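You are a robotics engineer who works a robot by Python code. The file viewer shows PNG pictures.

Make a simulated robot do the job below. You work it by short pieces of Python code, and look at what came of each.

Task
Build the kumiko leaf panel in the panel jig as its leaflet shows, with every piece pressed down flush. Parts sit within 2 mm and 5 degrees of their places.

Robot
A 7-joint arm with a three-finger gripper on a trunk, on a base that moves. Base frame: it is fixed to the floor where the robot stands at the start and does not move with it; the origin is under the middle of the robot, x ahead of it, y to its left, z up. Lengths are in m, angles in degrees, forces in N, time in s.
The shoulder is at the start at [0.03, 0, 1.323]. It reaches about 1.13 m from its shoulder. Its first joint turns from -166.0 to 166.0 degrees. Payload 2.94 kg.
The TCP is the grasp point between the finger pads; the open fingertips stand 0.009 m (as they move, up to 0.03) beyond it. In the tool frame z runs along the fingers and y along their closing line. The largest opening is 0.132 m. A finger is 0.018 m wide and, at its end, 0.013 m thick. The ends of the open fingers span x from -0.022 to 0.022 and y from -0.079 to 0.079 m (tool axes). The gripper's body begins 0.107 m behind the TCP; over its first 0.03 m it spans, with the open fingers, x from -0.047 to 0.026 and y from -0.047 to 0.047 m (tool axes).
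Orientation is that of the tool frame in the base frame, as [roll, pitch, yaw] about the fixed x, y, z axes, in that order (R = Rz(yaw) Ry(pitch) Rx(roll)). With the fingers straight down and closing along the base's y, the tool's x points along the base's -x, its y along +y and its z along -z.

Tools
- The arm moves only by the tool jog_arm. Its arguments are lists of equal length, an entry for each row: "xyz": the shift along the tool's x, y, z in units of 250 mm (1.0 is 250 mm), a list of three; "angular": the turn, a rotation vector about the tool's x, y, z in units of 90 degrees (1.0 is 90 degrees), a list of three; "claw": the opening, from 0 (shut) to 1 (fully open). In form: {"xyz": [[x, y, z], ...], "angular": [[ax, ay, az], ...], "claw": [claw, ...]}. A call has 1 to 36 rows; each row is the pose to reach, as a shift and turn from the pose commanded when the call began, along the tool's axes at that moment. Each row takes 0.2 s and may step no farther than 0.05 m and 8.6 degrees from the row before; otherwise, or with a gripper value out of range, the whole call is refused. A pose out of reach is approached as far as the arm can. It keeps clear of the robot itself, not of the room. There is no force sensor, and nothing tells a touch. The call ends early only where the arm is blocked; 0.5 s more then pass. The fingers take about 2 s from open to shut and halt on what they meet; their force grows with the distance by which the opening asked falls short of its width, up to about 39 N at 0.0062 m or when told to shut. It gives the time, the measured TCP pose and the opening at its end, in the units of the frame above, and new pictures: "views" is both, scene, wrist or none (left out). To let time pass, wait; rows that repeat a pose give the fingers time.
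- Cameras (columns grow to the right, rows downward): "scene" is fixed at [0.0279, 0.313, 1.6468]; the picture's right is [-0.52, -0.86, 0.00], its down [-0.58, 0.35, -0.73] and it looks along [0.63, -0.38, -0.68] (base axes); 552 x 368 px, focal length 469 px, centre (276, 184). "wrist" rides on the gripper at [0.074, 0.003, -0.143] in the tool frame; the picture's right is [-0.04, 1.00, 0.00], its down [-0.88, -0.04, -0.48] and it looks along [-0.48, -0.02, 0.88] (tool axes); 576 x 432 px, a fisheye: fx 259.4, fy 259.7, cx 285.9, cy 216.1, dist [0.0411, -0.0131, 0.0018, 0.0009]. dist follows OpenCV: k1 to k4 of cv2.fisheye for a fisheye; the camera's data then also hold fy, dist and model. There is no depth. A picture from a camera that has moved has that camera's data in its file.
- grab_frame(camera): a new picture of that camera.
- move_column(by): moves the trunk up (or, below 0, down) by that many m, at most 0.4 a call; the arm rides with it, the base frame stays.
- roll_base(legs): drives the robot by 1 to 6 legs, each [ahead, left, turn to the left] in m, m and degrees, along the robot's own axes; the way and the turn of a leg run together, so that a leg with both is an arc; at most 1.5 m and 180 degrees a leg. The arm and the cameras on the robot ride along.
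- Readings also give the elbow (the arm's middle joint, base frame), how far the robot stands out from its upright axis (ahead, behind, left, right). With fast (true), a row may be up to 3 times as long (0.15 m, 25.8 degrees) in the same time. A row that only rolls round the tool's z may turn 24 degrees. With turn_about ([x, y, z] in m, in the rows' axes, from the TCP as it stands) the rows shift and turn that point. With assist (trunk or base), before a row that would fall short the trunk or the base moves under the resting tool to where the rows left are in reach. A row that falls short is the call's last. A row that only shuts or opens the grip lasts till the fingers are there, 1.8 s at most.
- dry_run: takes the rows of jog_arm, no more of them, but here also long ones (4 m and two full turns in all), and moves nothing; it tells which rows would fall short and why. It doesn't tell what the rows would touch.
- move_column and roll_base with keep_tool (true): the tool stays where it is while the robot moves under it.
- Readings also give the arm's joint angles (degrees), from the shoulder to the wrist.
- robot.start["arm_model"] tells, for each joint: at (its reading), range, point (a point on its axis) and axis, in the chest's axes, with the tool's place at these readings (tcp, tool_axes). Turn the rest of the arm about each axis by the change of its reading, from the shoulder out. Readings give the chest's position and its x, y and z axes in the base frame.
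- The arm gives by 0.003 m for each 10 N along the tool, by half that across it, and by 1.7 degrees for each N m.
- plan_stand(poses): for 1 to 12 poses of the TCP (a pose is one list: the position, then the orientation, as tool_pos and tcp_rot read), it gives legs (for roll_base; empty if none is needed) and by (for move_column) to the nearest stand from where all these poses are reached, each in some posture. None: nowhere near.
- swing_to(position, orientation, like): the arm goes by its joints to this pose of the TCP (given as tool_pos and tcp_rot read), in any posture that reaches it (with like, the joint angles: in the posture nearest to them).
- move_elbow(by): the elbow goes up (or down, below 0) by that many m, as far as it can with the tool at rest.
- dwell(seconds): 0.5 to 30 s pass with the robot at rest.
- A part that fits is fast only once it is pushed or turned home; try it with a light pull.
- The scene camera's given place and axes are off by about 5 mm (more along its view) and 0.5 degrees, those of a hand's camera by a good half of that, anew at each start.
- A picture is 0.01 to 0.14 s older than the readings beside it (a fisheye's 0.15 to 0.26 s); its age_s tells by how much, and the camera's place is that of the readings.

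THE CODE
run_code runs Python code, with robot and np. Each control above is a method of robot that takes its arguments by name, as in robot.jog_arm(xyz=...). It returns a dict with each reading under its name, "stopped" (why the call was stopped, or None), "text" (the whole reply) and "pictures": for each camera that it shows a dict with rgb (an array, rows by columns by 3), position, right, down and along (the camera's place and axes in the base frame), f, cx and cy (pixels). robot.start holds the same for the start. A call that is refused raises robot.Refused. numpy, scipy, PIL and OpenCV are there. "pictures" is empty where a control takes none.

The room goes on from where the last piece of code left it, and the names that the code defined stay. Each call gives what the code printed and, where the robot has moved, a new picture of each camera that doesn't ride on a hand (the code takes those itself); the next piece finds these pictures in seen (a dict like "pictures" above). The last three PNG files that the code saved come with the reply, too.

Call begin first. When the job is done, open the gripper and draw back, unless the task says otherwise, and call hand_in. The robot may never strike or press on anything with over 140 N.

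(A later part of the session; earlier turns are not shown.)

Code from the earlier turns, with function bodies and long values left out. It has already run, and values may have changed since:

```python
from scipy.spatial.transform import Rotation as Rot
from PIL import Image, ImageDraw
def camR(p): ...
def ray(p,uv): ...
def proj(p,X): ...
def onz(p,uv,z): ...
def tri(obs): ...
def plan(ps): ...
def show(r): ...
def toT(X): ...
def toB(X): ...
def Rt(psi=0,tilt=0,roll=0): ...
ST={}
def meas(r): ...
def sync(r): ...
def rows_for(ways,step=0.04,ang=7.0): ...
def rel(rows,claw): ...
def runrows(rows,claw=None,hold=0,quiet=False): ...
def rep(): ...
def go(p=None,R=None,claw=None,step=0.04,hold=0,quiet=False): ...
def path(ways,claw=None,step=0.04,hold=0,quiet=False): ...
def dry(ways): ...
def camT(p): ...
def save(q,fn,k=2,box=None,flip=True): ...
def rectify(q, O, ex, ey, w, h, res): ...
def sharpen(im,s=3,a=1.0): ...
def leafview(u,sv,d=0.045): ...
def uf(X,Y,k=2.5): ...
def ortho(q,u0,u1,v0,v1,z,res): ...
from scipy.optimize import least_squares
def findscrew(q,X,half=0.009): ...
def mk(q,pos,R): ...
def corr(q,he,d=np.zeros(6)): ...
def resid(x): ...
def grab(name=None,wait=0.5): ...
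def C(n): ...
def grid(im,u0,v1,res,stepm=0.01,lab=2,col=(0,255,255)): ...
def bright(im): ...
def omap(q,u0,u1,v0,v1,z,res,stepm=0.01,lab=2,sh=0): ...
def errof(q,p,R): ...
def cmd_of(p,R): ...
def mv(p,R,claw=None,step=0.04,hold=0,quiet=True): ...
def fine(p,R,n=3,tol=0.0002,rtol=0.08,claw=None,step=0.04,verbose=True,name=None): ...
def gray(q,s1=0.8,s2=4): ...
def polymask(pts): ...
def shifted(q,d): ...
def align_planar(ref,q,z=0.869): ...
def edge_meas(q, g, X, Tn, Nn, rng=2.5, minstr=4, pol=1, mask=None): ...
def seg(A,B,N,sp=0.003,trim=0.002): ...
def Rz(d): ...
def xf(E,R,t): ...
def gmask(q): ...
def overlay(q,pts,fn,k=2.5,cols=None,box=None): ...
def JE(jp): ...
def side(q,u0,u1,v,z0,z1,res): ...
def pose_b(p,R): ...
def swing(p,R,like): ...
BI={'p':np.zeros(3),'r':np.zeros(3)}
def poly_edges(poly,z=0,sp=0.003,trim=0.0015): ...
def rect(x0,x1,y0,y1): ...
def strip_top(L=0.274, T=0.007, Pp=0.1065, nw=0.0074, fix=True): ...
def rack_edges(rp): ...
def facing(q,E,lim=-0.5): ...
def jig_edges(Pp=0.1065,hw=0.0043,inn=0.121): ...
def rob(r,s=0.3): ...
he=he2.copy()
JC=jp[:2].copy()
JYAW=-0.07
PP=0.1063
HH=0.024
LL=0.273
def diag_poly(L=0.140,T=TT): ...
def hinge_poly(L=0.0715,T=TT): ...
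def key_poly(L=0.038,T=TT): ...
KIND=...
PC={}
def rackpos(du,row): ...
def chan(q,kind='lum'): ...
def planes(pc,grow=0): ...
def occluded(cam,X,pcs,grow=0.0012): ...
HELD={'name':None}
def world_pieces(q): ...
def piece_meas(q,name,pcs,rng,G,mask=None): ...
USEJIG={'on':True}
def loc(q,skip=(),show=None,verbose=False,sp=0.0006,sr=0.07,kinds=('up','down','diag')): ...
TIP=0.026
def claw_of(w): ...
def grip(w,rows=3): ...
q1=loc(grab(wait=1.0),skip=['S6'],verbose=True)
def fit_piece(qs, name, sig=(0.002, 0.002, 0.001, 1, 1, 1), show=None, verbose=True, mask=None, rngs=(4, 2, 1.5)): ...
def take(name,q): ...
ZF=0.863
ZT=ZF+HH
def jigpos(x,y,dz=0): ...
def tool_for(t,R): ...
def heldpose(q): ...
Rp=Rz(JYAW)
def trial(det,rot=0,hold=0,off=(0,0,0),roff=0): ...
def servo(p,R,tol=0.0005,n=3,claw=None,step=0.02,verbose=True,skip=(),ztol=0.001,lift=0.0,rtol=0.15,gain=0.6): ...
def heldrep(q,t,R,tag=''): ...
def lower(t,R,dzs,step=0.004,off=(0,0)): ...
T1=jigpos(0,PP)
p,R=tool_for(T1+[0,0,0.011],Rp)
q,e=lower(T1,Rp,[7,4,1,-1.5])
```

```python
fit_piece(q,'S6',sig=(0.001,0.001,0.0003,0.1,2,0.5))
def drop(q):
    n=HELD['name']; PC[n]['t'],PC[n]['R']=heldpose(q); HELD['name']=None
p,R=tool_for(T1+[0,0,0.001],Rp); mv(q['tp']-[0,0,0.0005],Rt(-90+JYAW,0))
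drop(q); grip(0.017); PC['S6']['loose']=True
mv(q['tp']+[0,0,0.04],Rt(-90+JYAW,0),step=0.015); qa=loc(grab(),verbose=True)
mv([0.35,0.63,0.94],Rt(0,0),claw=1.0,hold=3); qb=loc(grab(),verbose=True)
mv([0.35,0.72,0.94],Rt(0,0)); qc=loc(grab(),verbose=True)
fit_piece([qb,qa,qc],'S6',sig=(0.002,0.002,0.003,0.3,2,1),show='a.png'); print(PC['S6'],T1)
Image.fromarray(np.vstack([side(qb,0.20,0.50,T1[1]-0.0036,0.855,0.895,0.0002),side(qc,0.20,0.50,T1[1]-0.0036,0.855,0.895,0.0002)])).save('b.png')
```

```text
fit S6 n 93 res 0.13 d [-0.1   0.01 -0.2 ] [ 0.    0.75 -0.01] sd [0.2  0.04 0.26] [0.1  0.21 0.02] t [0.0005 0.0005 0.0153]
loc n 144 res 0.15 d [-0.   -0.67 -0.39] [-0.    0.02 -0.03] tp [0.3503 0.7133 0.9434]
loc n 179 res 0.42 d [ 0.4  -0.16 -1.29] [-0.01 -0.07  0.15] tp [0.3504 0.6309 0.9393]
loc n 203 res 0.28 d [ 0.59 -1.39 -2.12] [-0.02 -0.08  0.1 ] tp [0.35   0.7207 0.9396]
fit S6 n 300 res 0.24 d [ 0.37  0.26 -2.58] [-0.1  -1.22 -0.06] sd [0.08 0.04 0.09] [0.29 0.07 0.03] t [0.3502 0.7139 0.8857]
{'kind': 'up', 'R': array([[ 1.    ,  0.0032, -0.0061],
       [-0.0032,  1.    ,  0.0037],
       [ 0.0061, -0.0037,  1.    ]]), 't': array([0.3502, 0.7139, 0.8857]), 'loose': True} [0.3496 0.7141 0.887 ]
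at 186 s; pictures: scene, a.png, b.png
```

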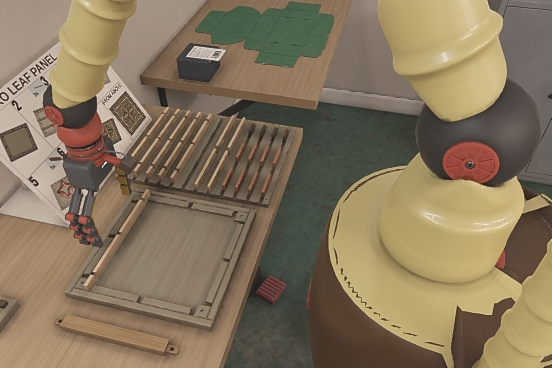

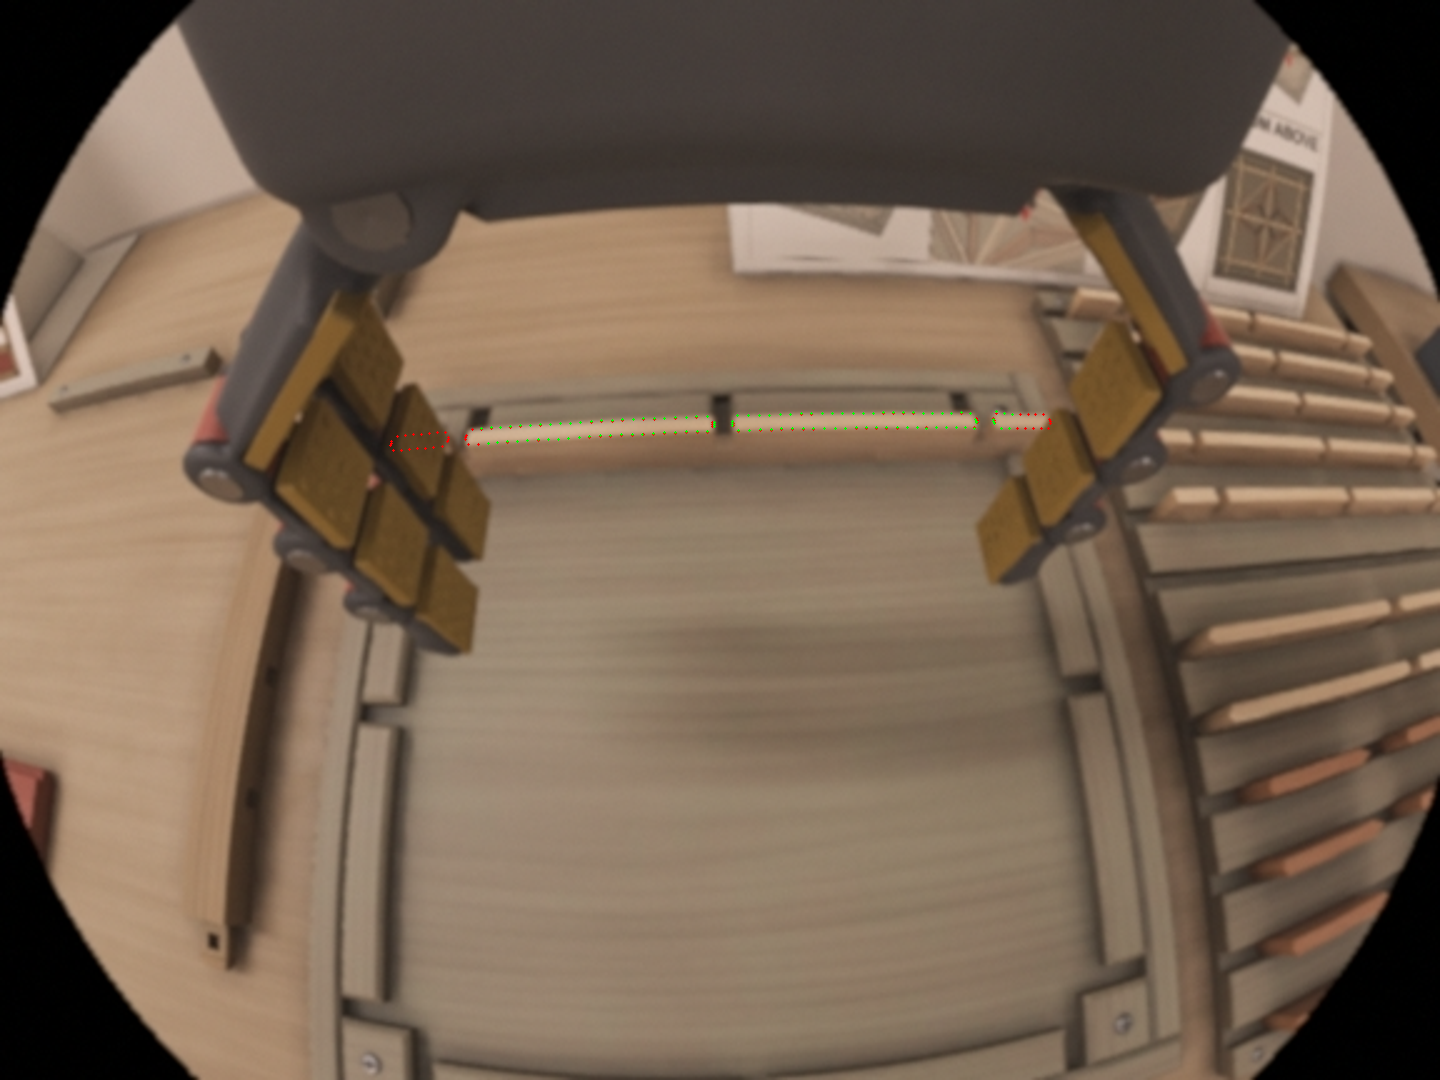

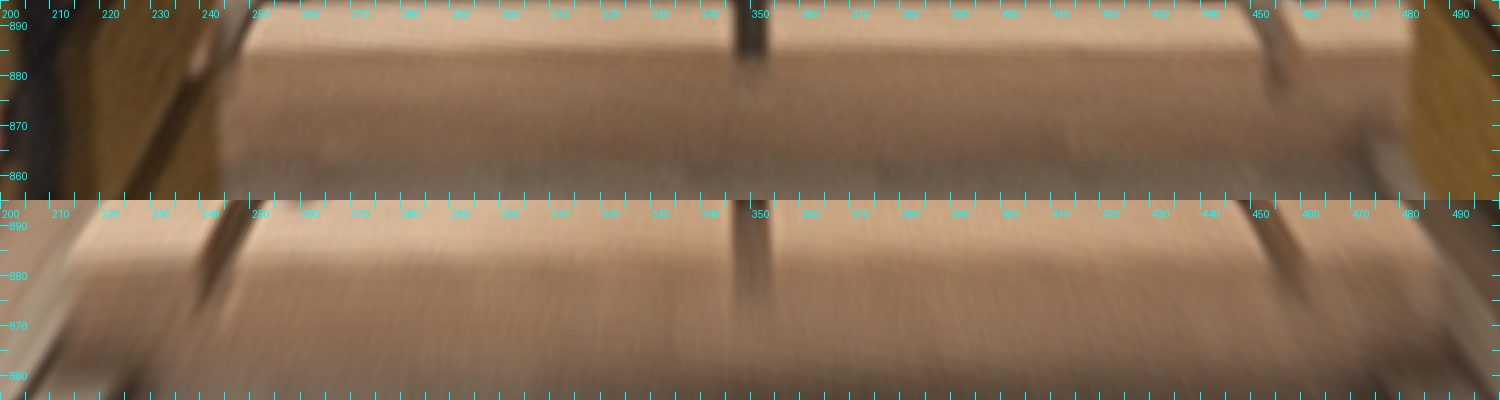

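```python
def pick(name,depth=0.011,psi=-90,du=0.0,wopen=0.017,wgrip=0.003,lift=0.05,sig=(0.001,0.001,0.0002,0.1,0.05,0.5),show='a.png'):
    pc=PC[name]; yaw=np.degrees(np.arctan2(pc['R'][1,0],pc['R'][0,0])); Rg=Rt(psi+yaw,0)
    t=pc['t']+pc['R']@np.array([du,0,0])
    mv(t+[0,0,TIP+0.03],Rg,claw=claw_of(wopen),hold=1)
    for i in range(8):
        if abs(ST['r']['gripper_width']-wopen)<0.002: break
        grip(wopen,1)
    q=servo(t+[0,0,TIP+0.004],Rg,n=2,tol=0.001,ztol=0.0015,rtol=0.3,verbose=False)
    q0=servo(t+[0,0,TIP-depth],Rg,n=3,tol=0.0006,step=0.008,verbose=False); print('at grasp',errof(q0,t+[0,0,TIP-depth],Rg))
    grip(wgrip); q1=loc(grab(wait=1.0),skip=[name]); take(name,q1); print('w',q1['w'])
    mv(t+[0,0,TIP+0.005],Rg,step=0.008); mv(t+[0,0,TIP+lift],Rg,step=0.02)
    q=loc(grab())
    if KIND[pc['kind']]['ch']: fit_piece(q,name,sig=sig,show=show)
    return q
PC['S6']['R']=Rz(-0.15); ZT=0.8857; PC['S6']['t'][2]=ZT
mv([0.55,0.68,0.97],Rt(-90,0),claw=claw_of(0.017))
q=pick('S5')
T2=jigpos(0,0)
p,R=tool_for(T2+[0,0,0.05],Rp); mv(p,R)
p,R=tool_for(T2+[0,0,0.013],Rp); q=servo(p,R,tol=0.0005,n=3)
q,e=lower(T2,Rp,[8,5,2,-1]); fit_piece(q,'S5',sig=(0.001,0.001,0.0003,0.1,2,0.5),show='b.png')
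```

```text
at grasp (array([-0.0004,  0.0001,  0.0003]), array([ 0.0453, -0.244 , -0.1684]))
w 0.0071
fit S5 n 94 res 0.24 d [ 0.58  0.3  -0.09] [ 0.   -0.01  0.08] sd [0.12 0.04 0.14] [0.1  0.05 0.02] t [-0.0006  0.0004  0.0146]
  servo 0 [0.22 1.97 0.59] [ 0.14 -0.03 -0.05] n 169 res 0.17
  servo 1 [-0.49  0.32  0.5 ] [-0.01 -0.06 -0.03] n 171 res 0.16
dz 8 piece off mm [ 0.47 -0.27  7.33] deg [-0.06  0.    0.05] w 0.0071 res 0.14
dz 5 piece off mm [ 0.72 -0.56  5.37] deg [-0.14  0.02 -0.  ] w 0.0071 res 0.13
dz 2 piece off mm [ 0.61 -0.72  2.07] deg [-0.06  0.06 -0.02] w 0.0071 res 0.13
dz -1 piece off mm [ 0.64 -0.76 -0.43] deg [-0.01  0.04 -0.03] w 0.0071 res 0.14
fit S5 n 94 res 0.17 d [-0.13  0.04 -0.31] [ 0.   -0.35 -0.01] sd [0.19 0.04 0.27] [0.1  0.23 0.02] t [-0.0005  0.0005  0.0149]
at 213 s; pictures: scene, a.png, b.png
```

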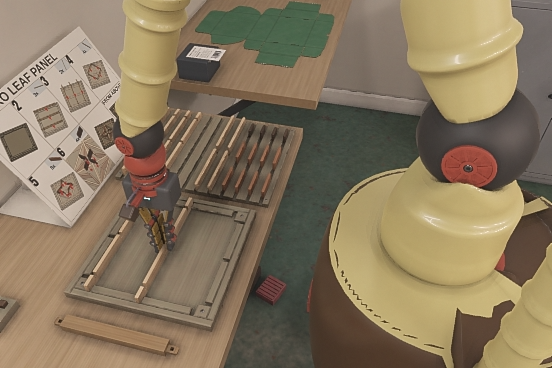

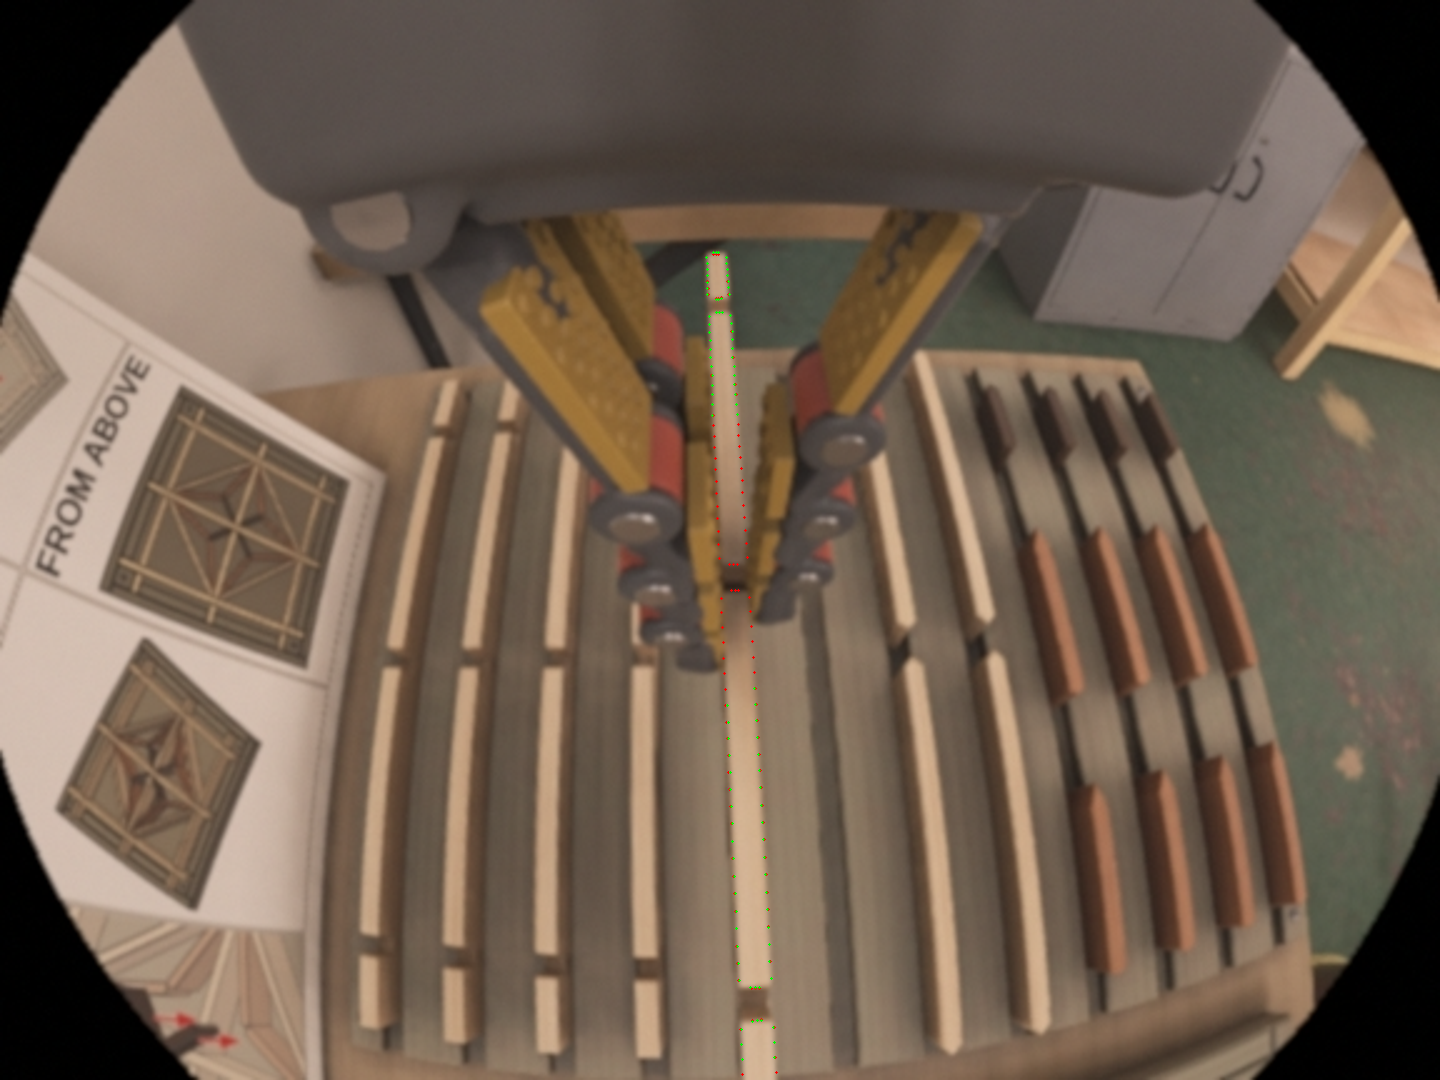

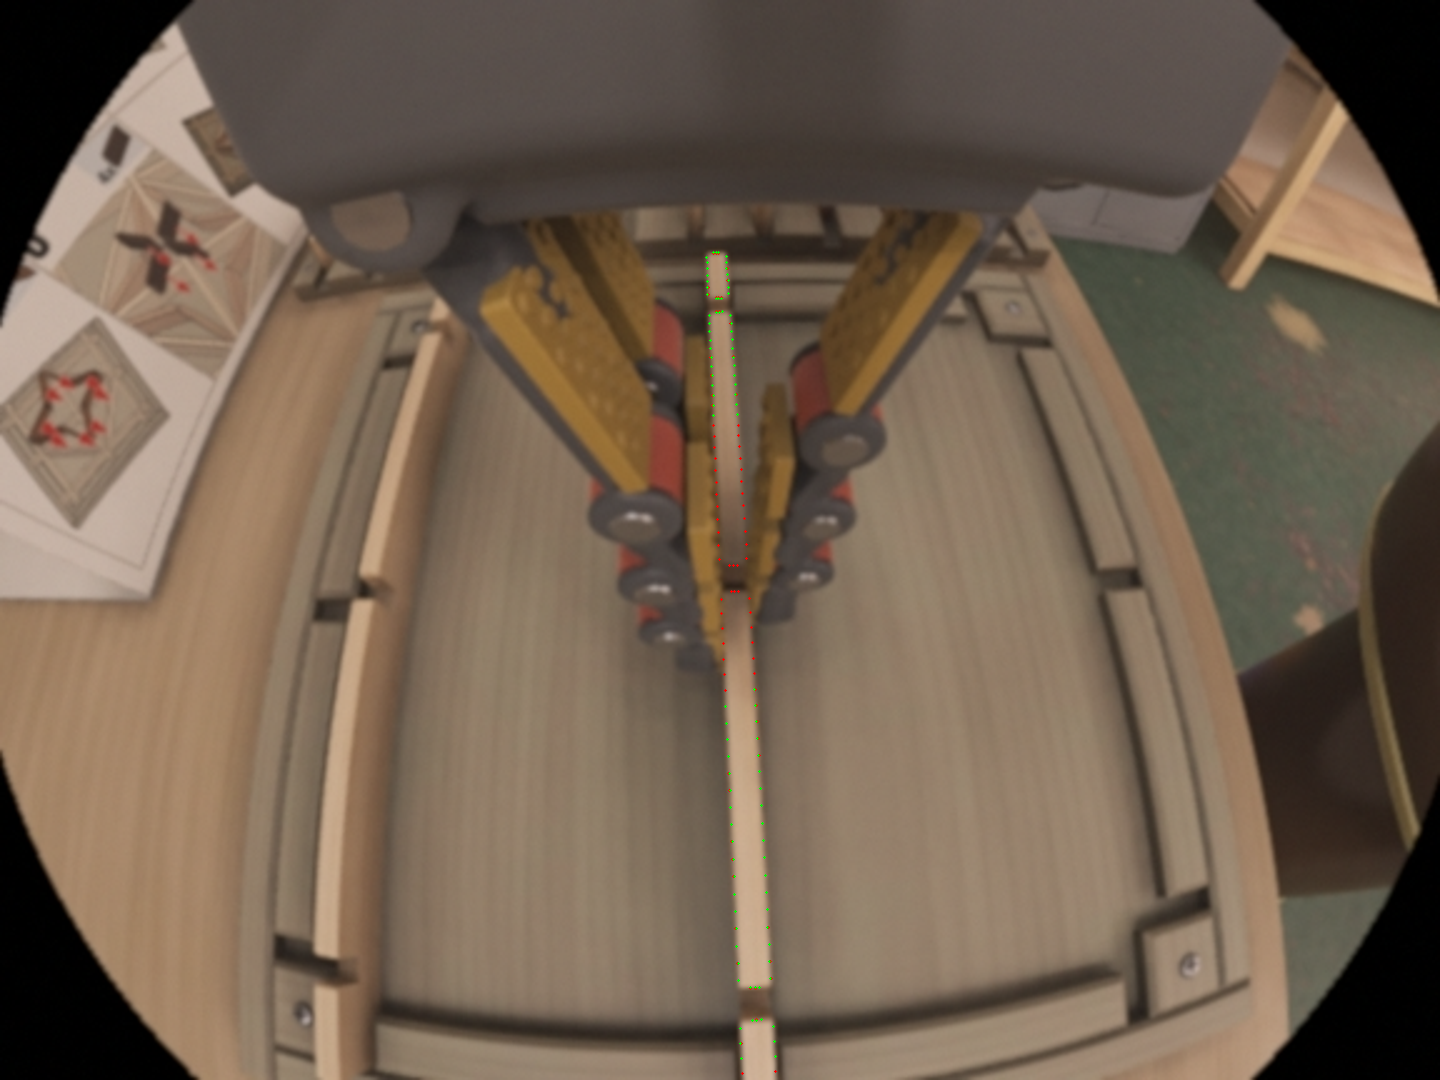

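```python
q,e=lower(T2,Rp,[-4],off=(0.5,-0.5))
def release(q,wopen=0.017,up=0.04):
    a,b=cmd_of(q['tp'],q['tR']); go([ST['p'][0],ST['p'][1],a[2]-0.0003],ST['R'],quiet=True)
    n=HELD['name']; drop(q); PC[n]['loose']=True; grip(wopen,2)
    go(ST['p']+[0,0,0.012],ST['R'],step=0.006,quiet=True); go(ST['p']+[0,0,up-0.012],ST['R'],step=0.02,quiet=True)
release(q); print(PC['S5'])
q=pick('S4')
T3=jigpos(0,-PP)
p,R=tool_for(T3+[0,0,0.05],Rp); mv(p,R)
p,R=tool_for(T3+[0.0005,-0.0005,0.013],Rp); q=servo(p,R,tol=0.0005,n=3)
q,e=lower(T3,Rp,[8,5,2,-1,-4],off=(0.5,-0.5)); fit_piece(q,'S4',sig=(0.001,0.001,0.0003,0.1,2,0.5),show='b.png')
```

```text
dz -4 piece off mm [ 0.63 -0.63 -0.76] deg [ 0.03 -0.07 -0.07] w 0.0071 res 0.14
blocked
{'kind': 'up', 'R': array([[ 1.    ,  0.0025, -0.0012],
       [-0.0025,  1.    , -0.0006],
       [ 0.0012,  0.0006,  1.    ]]), 't': array([0.3501, 0.6072, 0.8849]), 'loose': True}
at grasp (array([ 0.0006, -0.0005, -0.0005]), array([ 0.0014, -0.033 , -0.0193]))
w 0.0069
fit S4 n 94 res 0.21 d [ 0.45  0.77 -0.05] [ 0.   -0.01  0.03] sd [0.12 0.04 0.14] [0.1  0.05 0.02] t [-0.0003  0.0005  0.0152]
  servo 0 [ 0.18 -1.34  1.17] [-0.03  0.12 -0.02] n 119 res 0.15
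  servo 1 [-0.25 -0.49  0.13] [-0.06  0.09  0.01] n 118 res 0.17
dz 8 piece off mm [ 0.93 -0.06  8.42] deg [-0.02 -0.09  0.02] w 0.0069 res 0.14
dz 5 piece off mm [1.11 0.56 6.09] deg [ 0.24 -0.    0.01] w 0.0069 res 0.12
dz 2 piece off mm [1.01 0.81 2.64] deg [ 0.09 -0.14 -0.01] w 0.0069 res 0.14
dz -1 piece off mm [ 1.14  0.62 -0.23] deg [ 0.31 -0.14 -0.02] w 0.0069 res 0.11
dz -4 piece off mm [ 1.11  0.63 -0.26] deg [ 0.31 -0.14 -0.02] w 0.0069 res 0.12
blocked
fit S4 n 94 res 0.14 d [-0.07  0.01 -0.14] [ 0.   -0.09 -0.  ] sd [0.2  0.04 0.26] [0.1  0.21 0.03] t [-0.0002  0.0005  0.0154]
at 242 s; pictures: scene, a.png, b.png
```

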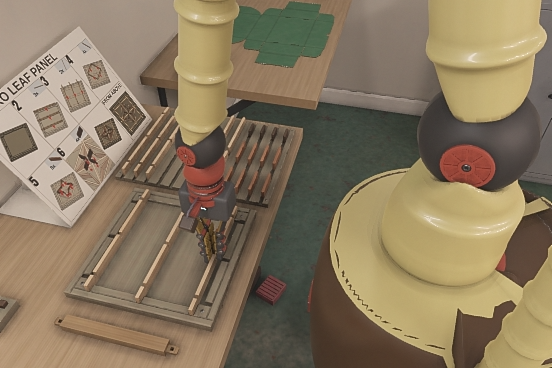

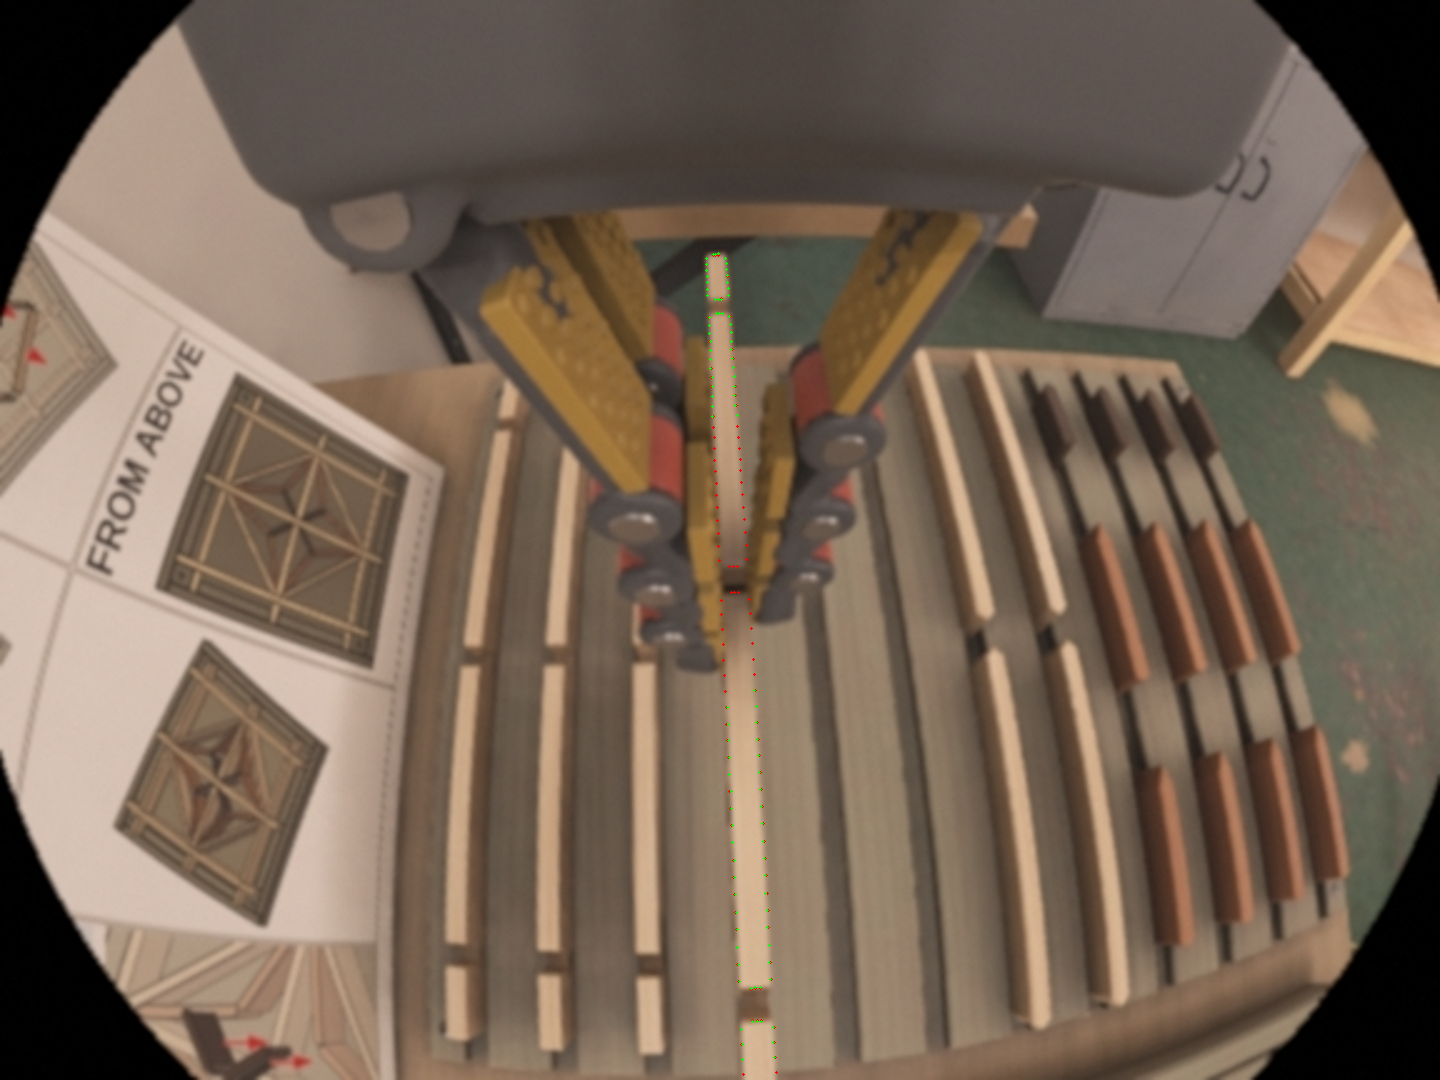

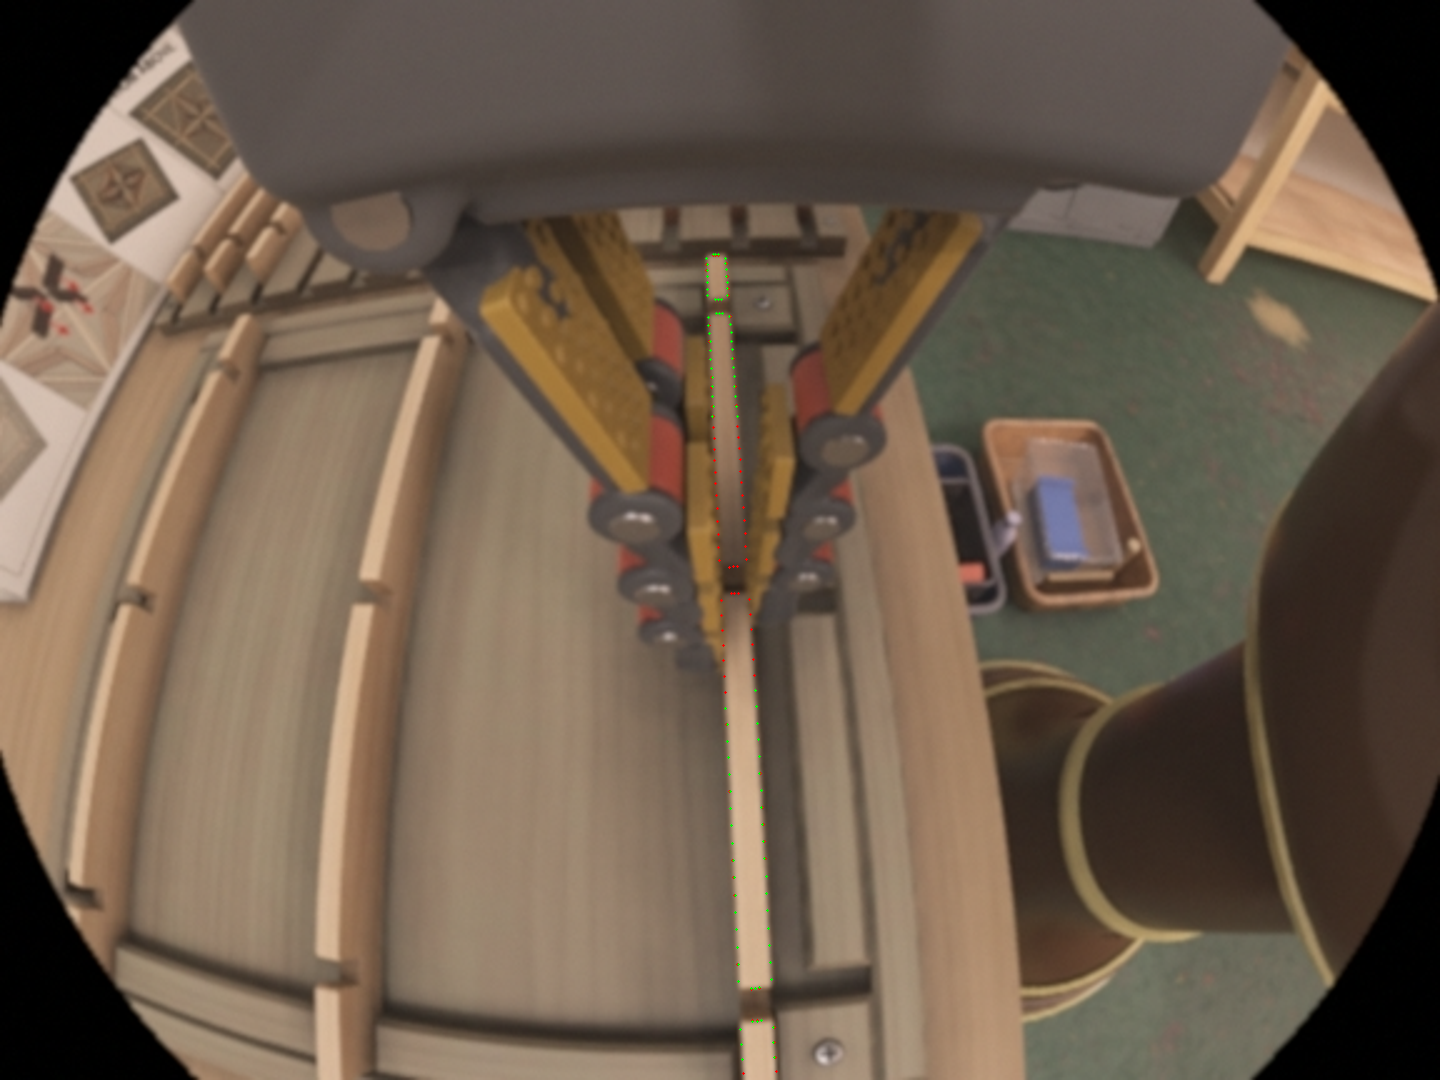

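```python
release(q)
from scipy.sparse import lil_matrix
def survey(raws,names,fixed=(),fithe=False,sig=(0.002,0.002,0.002,1,1),verbose=True,rngs=(3.5,2,1.2)):
    global he
    nq=len(raws); D=np.zeros((nq,6)); base={n:(PC[n]['R'].copy(),PC[n]['t'].copy()) for n in names}; Q=np.zeros((len(names),5)); h=he.copy(); h0=he.copy()
    sg=np.r_[sig[:3],np.radians(sig[3:])]; Gs=[{} for r in raws]
    def ap(n,d): R0,t0=base[n]; return R0@Rot.from_rotvec([0,d[3],d[4]]).as_matrix(), t0+R0@d[:3]
    for rng in rngs:
        for j,n in enumerate(names): PC[n]['R'],PC[n]['t']=ap(n,Q[j])
        M=[]
        for i,r in enumerate(raws):
            q=corr(r,h,D[i])
            for n in list(names)+list(fixed):
                o=piece_meas(q,n,PC,rng,Gs[i])
                if o is not None and len(o[0]): M.append((i,n,o))
        def f(x):
            hh=x[:6] if fithe else h0; Qq=x[6:6+5*len(names)].reshape(-1,5); Dd=x[6+5*len(names):].reshape(-1,6)
            Cs=[corr(r,hh,Dd[i]) for i,r in enumerate(raws)]; Ps={n:ap(n,Qq[j]) for j,n in enumerate(names)}; out=[]
            for i,n,o in M:
                X=o[3]@Ps[n][0].T+Ps[n][1] if n in Ps else o[0]
                out.append(rob(((proj(Cs[i],X)-o[1])*o[2]).sum(1))/0.6)
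            return np.concatenate(out+[(x[:6]-h0)/np.r_[0.0003,0.0003,0.0006,0.0006,0.0007,0.0008],(Qq/sg).ravel(),(Dd/np.r_[[0.0006]*3,[np.radians(0.07)]*3]).ravel()])
        x0=np.r_[h,Q.ravel(),D.ravel()]; nr=sum(len(o[0]) for i,n,o in M)
        # grouped finite-difference jacobian
        def jac(x):
            f0=f(x); J=np.zeros((len(f0),len(x))); ri=np.concatenate([[i]*len(o[0]) for i,n,o in M]); rn=np.concatenate([[names.index(n) if n in names else -1]*len(o[0]) for i,n,o in M]); eps=1e-6; ar=np.arange(nr)
            for k in range(6):
                y=x.copy(); y[k]+=eps; J[:,k]=(f(y)-f0)/eps
            for k in range(5):
                cols=6+5*np.arange(len(names))+k; y=x.copy(); y[cols]+=eps; df=(f(y)-f0)/eps; s_=rn>=0
                J[ar[s_],cols[rn[s_]]]=df[:nr][s_]; J[nr+cols,cols]=df[nr+cols]
            for k in range(6):
                cols=6+5*len(names)+6*np.arange(nq)+k; y=x.copy(); y[cols]+=eps; df=(f(y)-f0)/eps
                J[ar,cols[ri]]=df[:nr]; J[nr+cols,cols]=df[nr+cols]
            return J
        s_=least_squares(f,x0,jac=jac,x_scale=0.001,max_nfev=10); x=s_.x
        h=x[:6] if fithe else h0; Q=x[6:6+5*len(names)].reshape(-1,5); D=x[6+5*len(names):].reshape(-1,6)
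    for j,n in enumerate(names): PC[n]['R'],PC[n]['t']=ap(n,Q[j])
    if fithe: he=h.copy(); print('he',he[:3]*1000,np.degrees(he[3:]))
    if verbose:
        print('res %.2f'%(s_.fun[:nr].std()*0.6),'n',nr)
        for n in names: prep(n)
    out=[]
    for i,r in enumerate(raws): o=corr(r,h,D[i]); o['raw']=r; out.append(o)
    return out
def prep(n):
    pc=PC[n]; d=Rz(-JYAW)@(pc['t']-np.r_[JC,ZT]); ex=pc['R'][:,0]
    print('  ',n,'jig xyz mm',(d*1000).round(2),'yaw %.2f'%(np.degrees(np.arctan2(ex[1],ex[0]))-JYAW),'slope %.2f'%np.degrees(np.arcsin(ex[2])))
def views(lst,claw=None):
    out=[]
    for (x,y,z,psi) in lst:
        mv([JC[0]+x,JC[1]+y,z],Rt(psi,0),claw=claw,hold=1); out.append(grab()['raw'])
    return out
for n in('S4','S5','S6'): PC[n]['R']=Rz(np.degrees(np.arctan2(PC[n]['R'][1,0],PC[n]['R'][0,0])))
V1=views([(0,0,0.95,-90),(0,0,0.94,-135),(0,0,0.94,-45),(0,0.0,0.94,0),(0.1,0,0.94,0),(-0.1,0,0.94,0),(0,0,0.94,45),(0,0,0.94,90),(0,0,0.94,135)],claw=claw_of(0.017))
QS=survey(V1,['S4','S5','S6'],fithe=True)
Image.fromarray(omap(QS[3],0.19,0.51,0.445,0.765,ZT,0.00025)).save('a.png')
```

```text
he [-2.118   2.4687  2.1412] [0.1959 0.108  0.0246]
res 0.12 n 2339
   S4 jig xyz mm [   0.38 -106.33    0.34] yaw 0.00 slope 0.13
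   S5 jig xyz mm [ 0.56 -0.12  0.28] yaw -0.11 slope 0.11
   S6 jig xyz mm [  0.48 107.05   0.13] yaw -0.07 slope 0.02
at 268 s; pictures: scene, a.png
```

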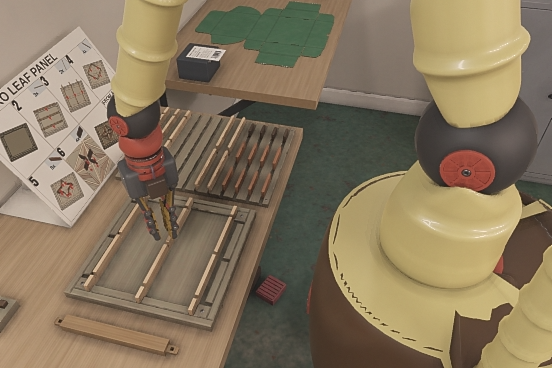

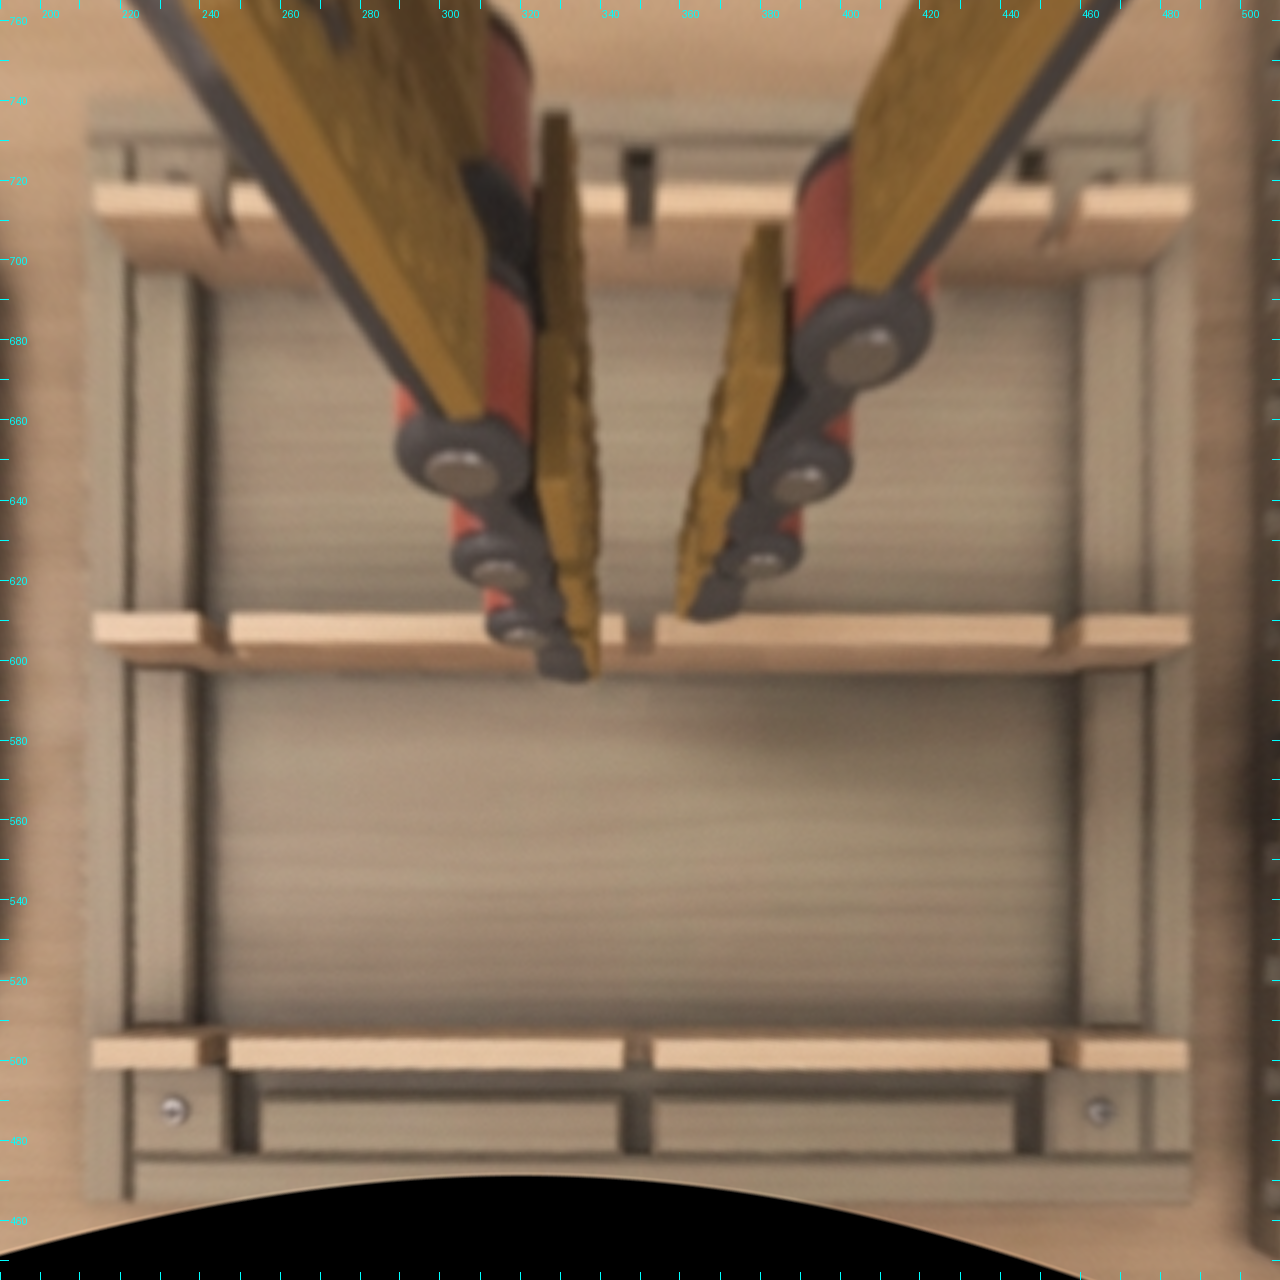

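```python
JC=JC+np.array([0.00047,0.0002]); ZT=0.88595; JYAW=-0.13
for n in('S4','S5','S6'): PC[n].pop('loose',None); PC[n]['R']=Rz(np.degrees(np.arctan2(PC[n]['R'][1,0],PC[n]['R'][0,0]))); PC[n]['t'][2]=ZT
USEJIG['on']=False
PSI=40; dF=np.array([-np.sin(np.radians(PSI)),np.cos(np.radians(PSI)),0])
NE=np.array([0.41,0.5015,ZT+0.012])-dF*0.085   # near end centre
CEN=NE+dF*LL/2; print(NE,CEN)
mv([CEN[0],CEN[1],0.98],Rt(0,0)); mv([CEN[0],CEN[1],0.98],Rt(-140,0)); rep()
HP=NE-dF*0.004
RUP=Rt(PSI-180,-90)
def roll(a): return RUP@Rz(a)
for sg in(1,-1):
    dry([(HP-dF*0.04+[0,0,0.10],Rt(-140,-30)),(HP-dF*0.04+[0,0,0.10],Rt(-140,-60)),(HP-dF*0.04+[0,0,0.06],RUP),(HP-dF*0.04,RUP),(HP,RUP),(HP+[0,0,0.04],RUP),(HP+[0,0,0.04],roll(sg*60)),(HP+[0,0,0.04],roll(sg*120)),(HP+[0,0,0.04],roll(sg*179)),(HP,roll(sg*179))])
```

```text
[0.4646 0.4364 0.898 ] [0.3769 0.541  0.898 ]
t 276.6 p [0.3767 0.5414 0.9815] err mm [ 0.2  0.1 -0.1] rot err [-0.14  0.01 -0.1 ] w 0.0161 q [14.9, 9.4, 47.3, 102.1, 0.2, 21.1, 124.9]
every row is in reach
every row is in reach
at 277 s; pictures: scene
```

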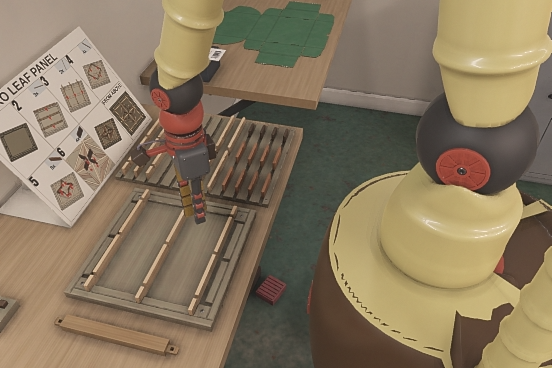

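```python
BIV=BI['p'].copy(); BI['p']=np.zeros(3)
B=HP-dF*0.04
go(B+[0,0,0.10],Rt(-140,-30)); go(B+[0,0,0.10],Rt(-140,-60)); go(B+[0,0,0.07],RUP)
print(ST['r']['elbow'],ST['r']['trunk travel left (down, up)'])
q=loc(grab(),verbose=True); save(q,'a.png',2.5,flip=False)
```

```text
t 278.1 p [0.4921 0.4039 0.9966] err mm [-0.8  1.2 -1.3] rot err [ 0.24 -0.13 -0.05] w 0.0161 q [60.0, -14.0, 73.4, 97.5, 50.0, 40.3, 36.1]
t 279.7 p [0.4933 0.4014 0.9989] err mm [ 0.4 -1.3  1. ] rot err [ 0.03 -0.04 -0.29] w 0.0161 q [74.5, 1.3, 79.2, 83.1, 58.7, 67.7, 16.0]
t 281.8 p [0.4943 0.4036 0.9685] err mm [1.3 0.9 0.5] rot err [ 0.   0.  -0.3] w 0.0161 q [78.9, 31.3, 78.8, 62.6, 61.5, 93.5, 6.3]
[0.5295, -0.2781, 1.3725] [-0.363, 0.177]
loc n 0 res 0.00 d [0. 0. 0.] [0. 0. 0.] tp [0.4937 0.4036 0.9692]
at 282 s; pictures: scene, a.png
```

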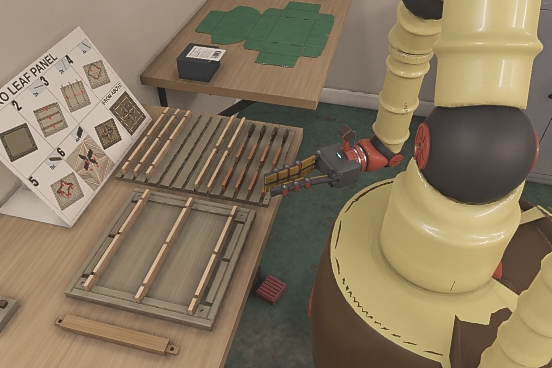

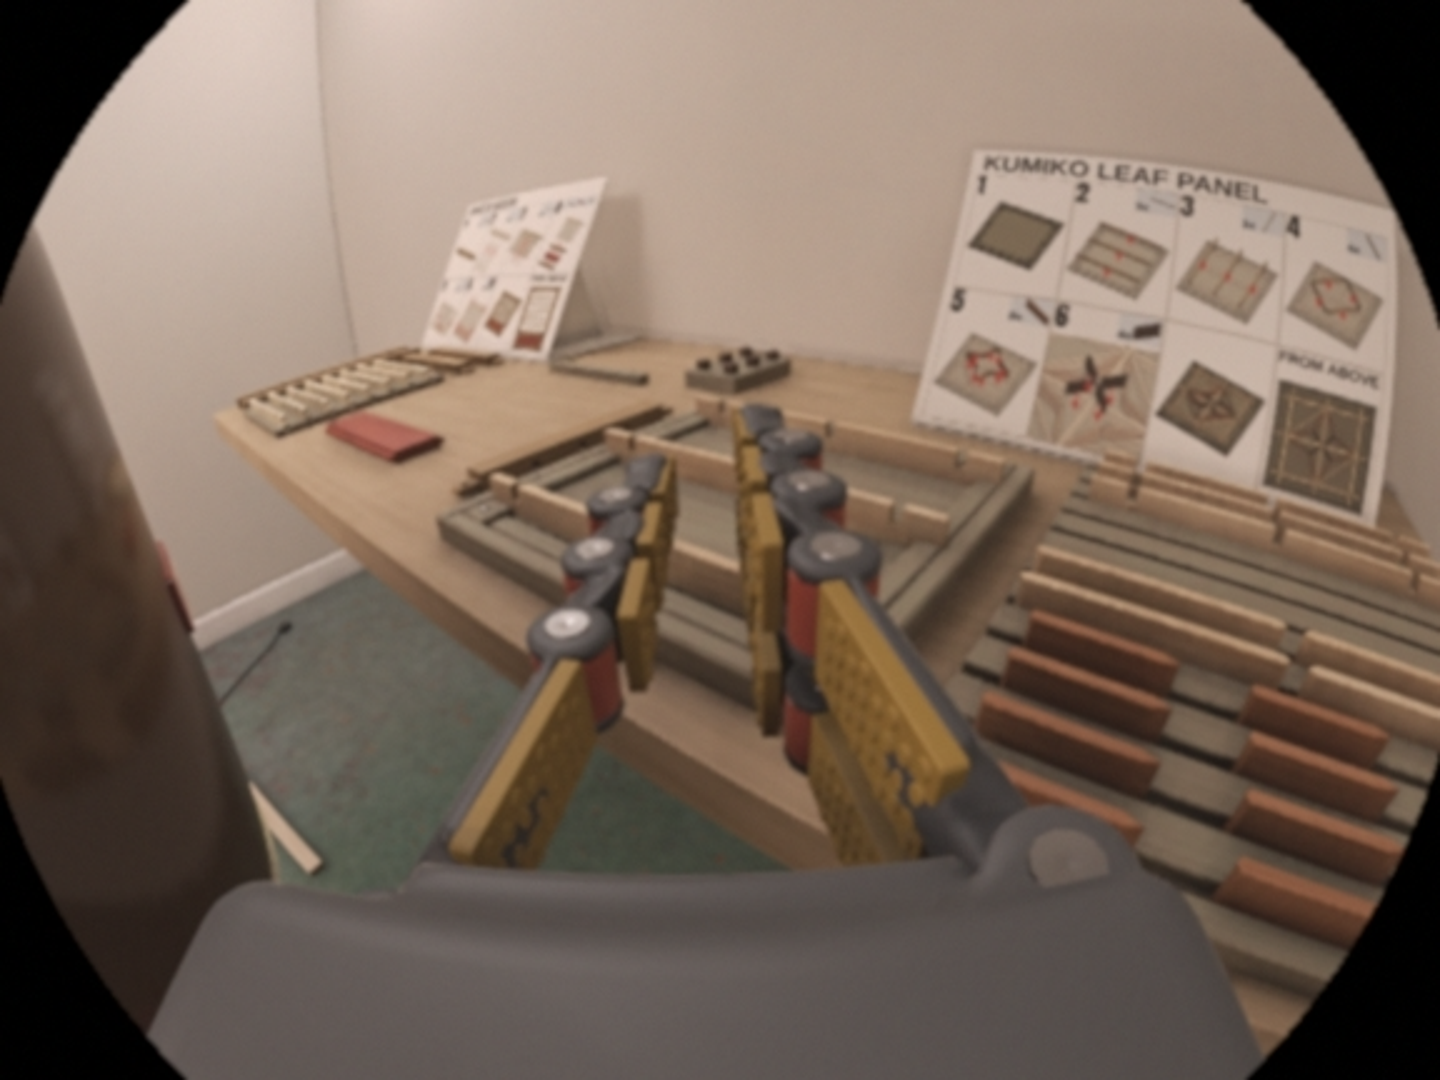

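```python
r=robot.move_column(by=-0.12,keep_tool=True); ST['r']=r; rep(); print(r['elbow'])
r=robot.move_elbow(by=-0.04); ST['r']=r; rep(); print(r['elbow'],r['text'])
```

```text
t 284.3 p [0.4939 0.4026 0.9691] err mm [ 1.  -0.1  1.1] rot err [-0.04  0.09 -0.2 ] w 0.0161 q [79.0, 28.5, 81.1, 61.9, 61.5, 94.1, 7.4]
[0.5245, -0.2738, 1.3726]
t 285.3 p [0.4946 0.4026 0.9691] err mm [ 1.6 -0.1  1.1] rot err [-0.11  0.17 -0.1 ] w 0.0161 q [79.0, 22.7, 85.8, 60.3, 61.7, 95.3, 9.8]
[0.5087, -0.266, 1.3685] time: 285.3
tool_pos: [0.6344, -0.065, 0.9691]
tcp_rot: [-82.0, -89.8, -13.1]
gripper_width: 0.0161
joint angles: [79.0, 22.7, 85.8, 60.3, 61.7, 95.3, 9.8]
elbow: [0.5087, -0.266, 1.3685]
out of reach, approached as far as the arm can: row 1
trunk travel left (down, up): [-0.355, 0.185]
robot x, y, heading: [0.2501, -0.1236, 45.1]
stands out: [0.35, 0.291, 0.27, 0.464]
chest position: [0.2528, -0.1257, 1.2713]
chest axes: [[0.7076, 0.7066, -0.0016], [-0.7066, 0.7076, 0.0027], [0.003, -0.0008, 1.0]]
at 285 s; pictures: scene
```

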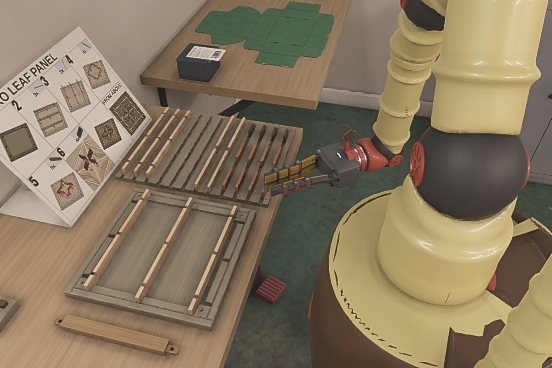

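```python
r=robot.move_column(by=-0.10,keep_tool=True); ST['r']=r; rep(); print(r['text'])
```

```text
t 287.3 p [0.4941 0.4025 0.9696] err mm [ 1.2 -0.2  1.6] rot err [ 0.   0.  -0.1] w 0.0161 q [79.0, 21.0, 87.1, 60.0, 61.7, 95.7, 10.4]
time: 287.3
tool_pos: [0.634, -0.0648, 0.9696]
tcp_rot: [-73.4, -90.0, -21.7]
gripper_width: 0.0161
joint angles: [79.0, 21.0, 87.1, 60.0, 61.7, 95.7, 10.4]
elbow: [0.5014, -0.2616, 1.3658]
out of reach, approached as far as the arm can: row 1
trunk travel left (down, up): [-0.331, 0.209]
robot x, y, heading: [0.2501, -0.1236, 45.1]
stands out: [0.35, 0.291, 0.27, 0.464]
chest position: [0.2542, -0.1256, 1.2664]
chest axes: [[0.7076, 0.7066, -0.0015], [-0.7066, 0.7076, 0.0024], [0.0028, -0.0006, 1.0]]
at 287 s; pictures: scene
```

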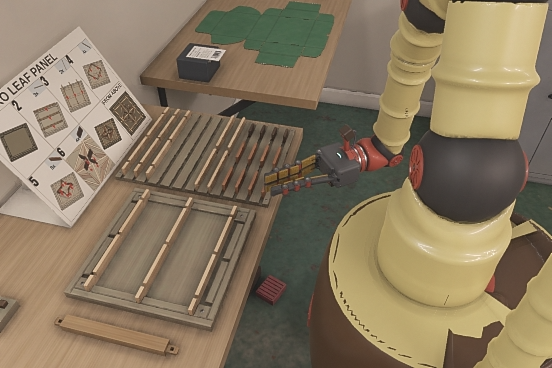

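```python
print('--'); dry([(B+[0,0,0.07],roll(-90)),(B+[0,0,0.07],roll(-179.9)),(B,roll(-179.9)),(HP,roll(-179.9))])
dry([(B+[0,0,0.07],roll(90)),(B+[0,0,0.07],roll(179.9)),(B,roll(179.9)),(HP,roll(179.9))])
go(B+[0,0,0.02],RUP,step=0.02); q=grab(); print(errof(q,B+[0,0,0.02],RUP))
go(None,roll(-90)); go(None,roll(-150))
```

```text
--
every row is in reach
every row is in reach
t 288.5 p [0.4938 0.4018 0.9205] err mm [ 0.9 -0.8  2.5] rot err [ 0.   0.1 -0.3] w 0.0161 q [78.9, 32.3, 82.5, 56.9, 61.5, 94.0, 7.2]
(array([-0.0011, -0.0007, -0.0035]), array([ 0.0395, -0.1425,  0.2759]))
t 292.2 p [0.4948 0.4026 0.9193] err mm [ 1.8 -0.1  1.3] rot err [-0.14  0.01 -0.2 ] w 0.0161 q [79.0, 34.5, 84.5, 52.3, 61.4, 93.9, -82.5]
t 295.2 p [0.4938 0.4028 0.9198] err mm [0.9 0.1 1.8] rot err [-0.17  0.12  0.11] w 0.0161 q [79.0, 33.1, 89.9, 46.0, 61.4, 95.2, -140.3]
at 295 s; pictures: scene
```

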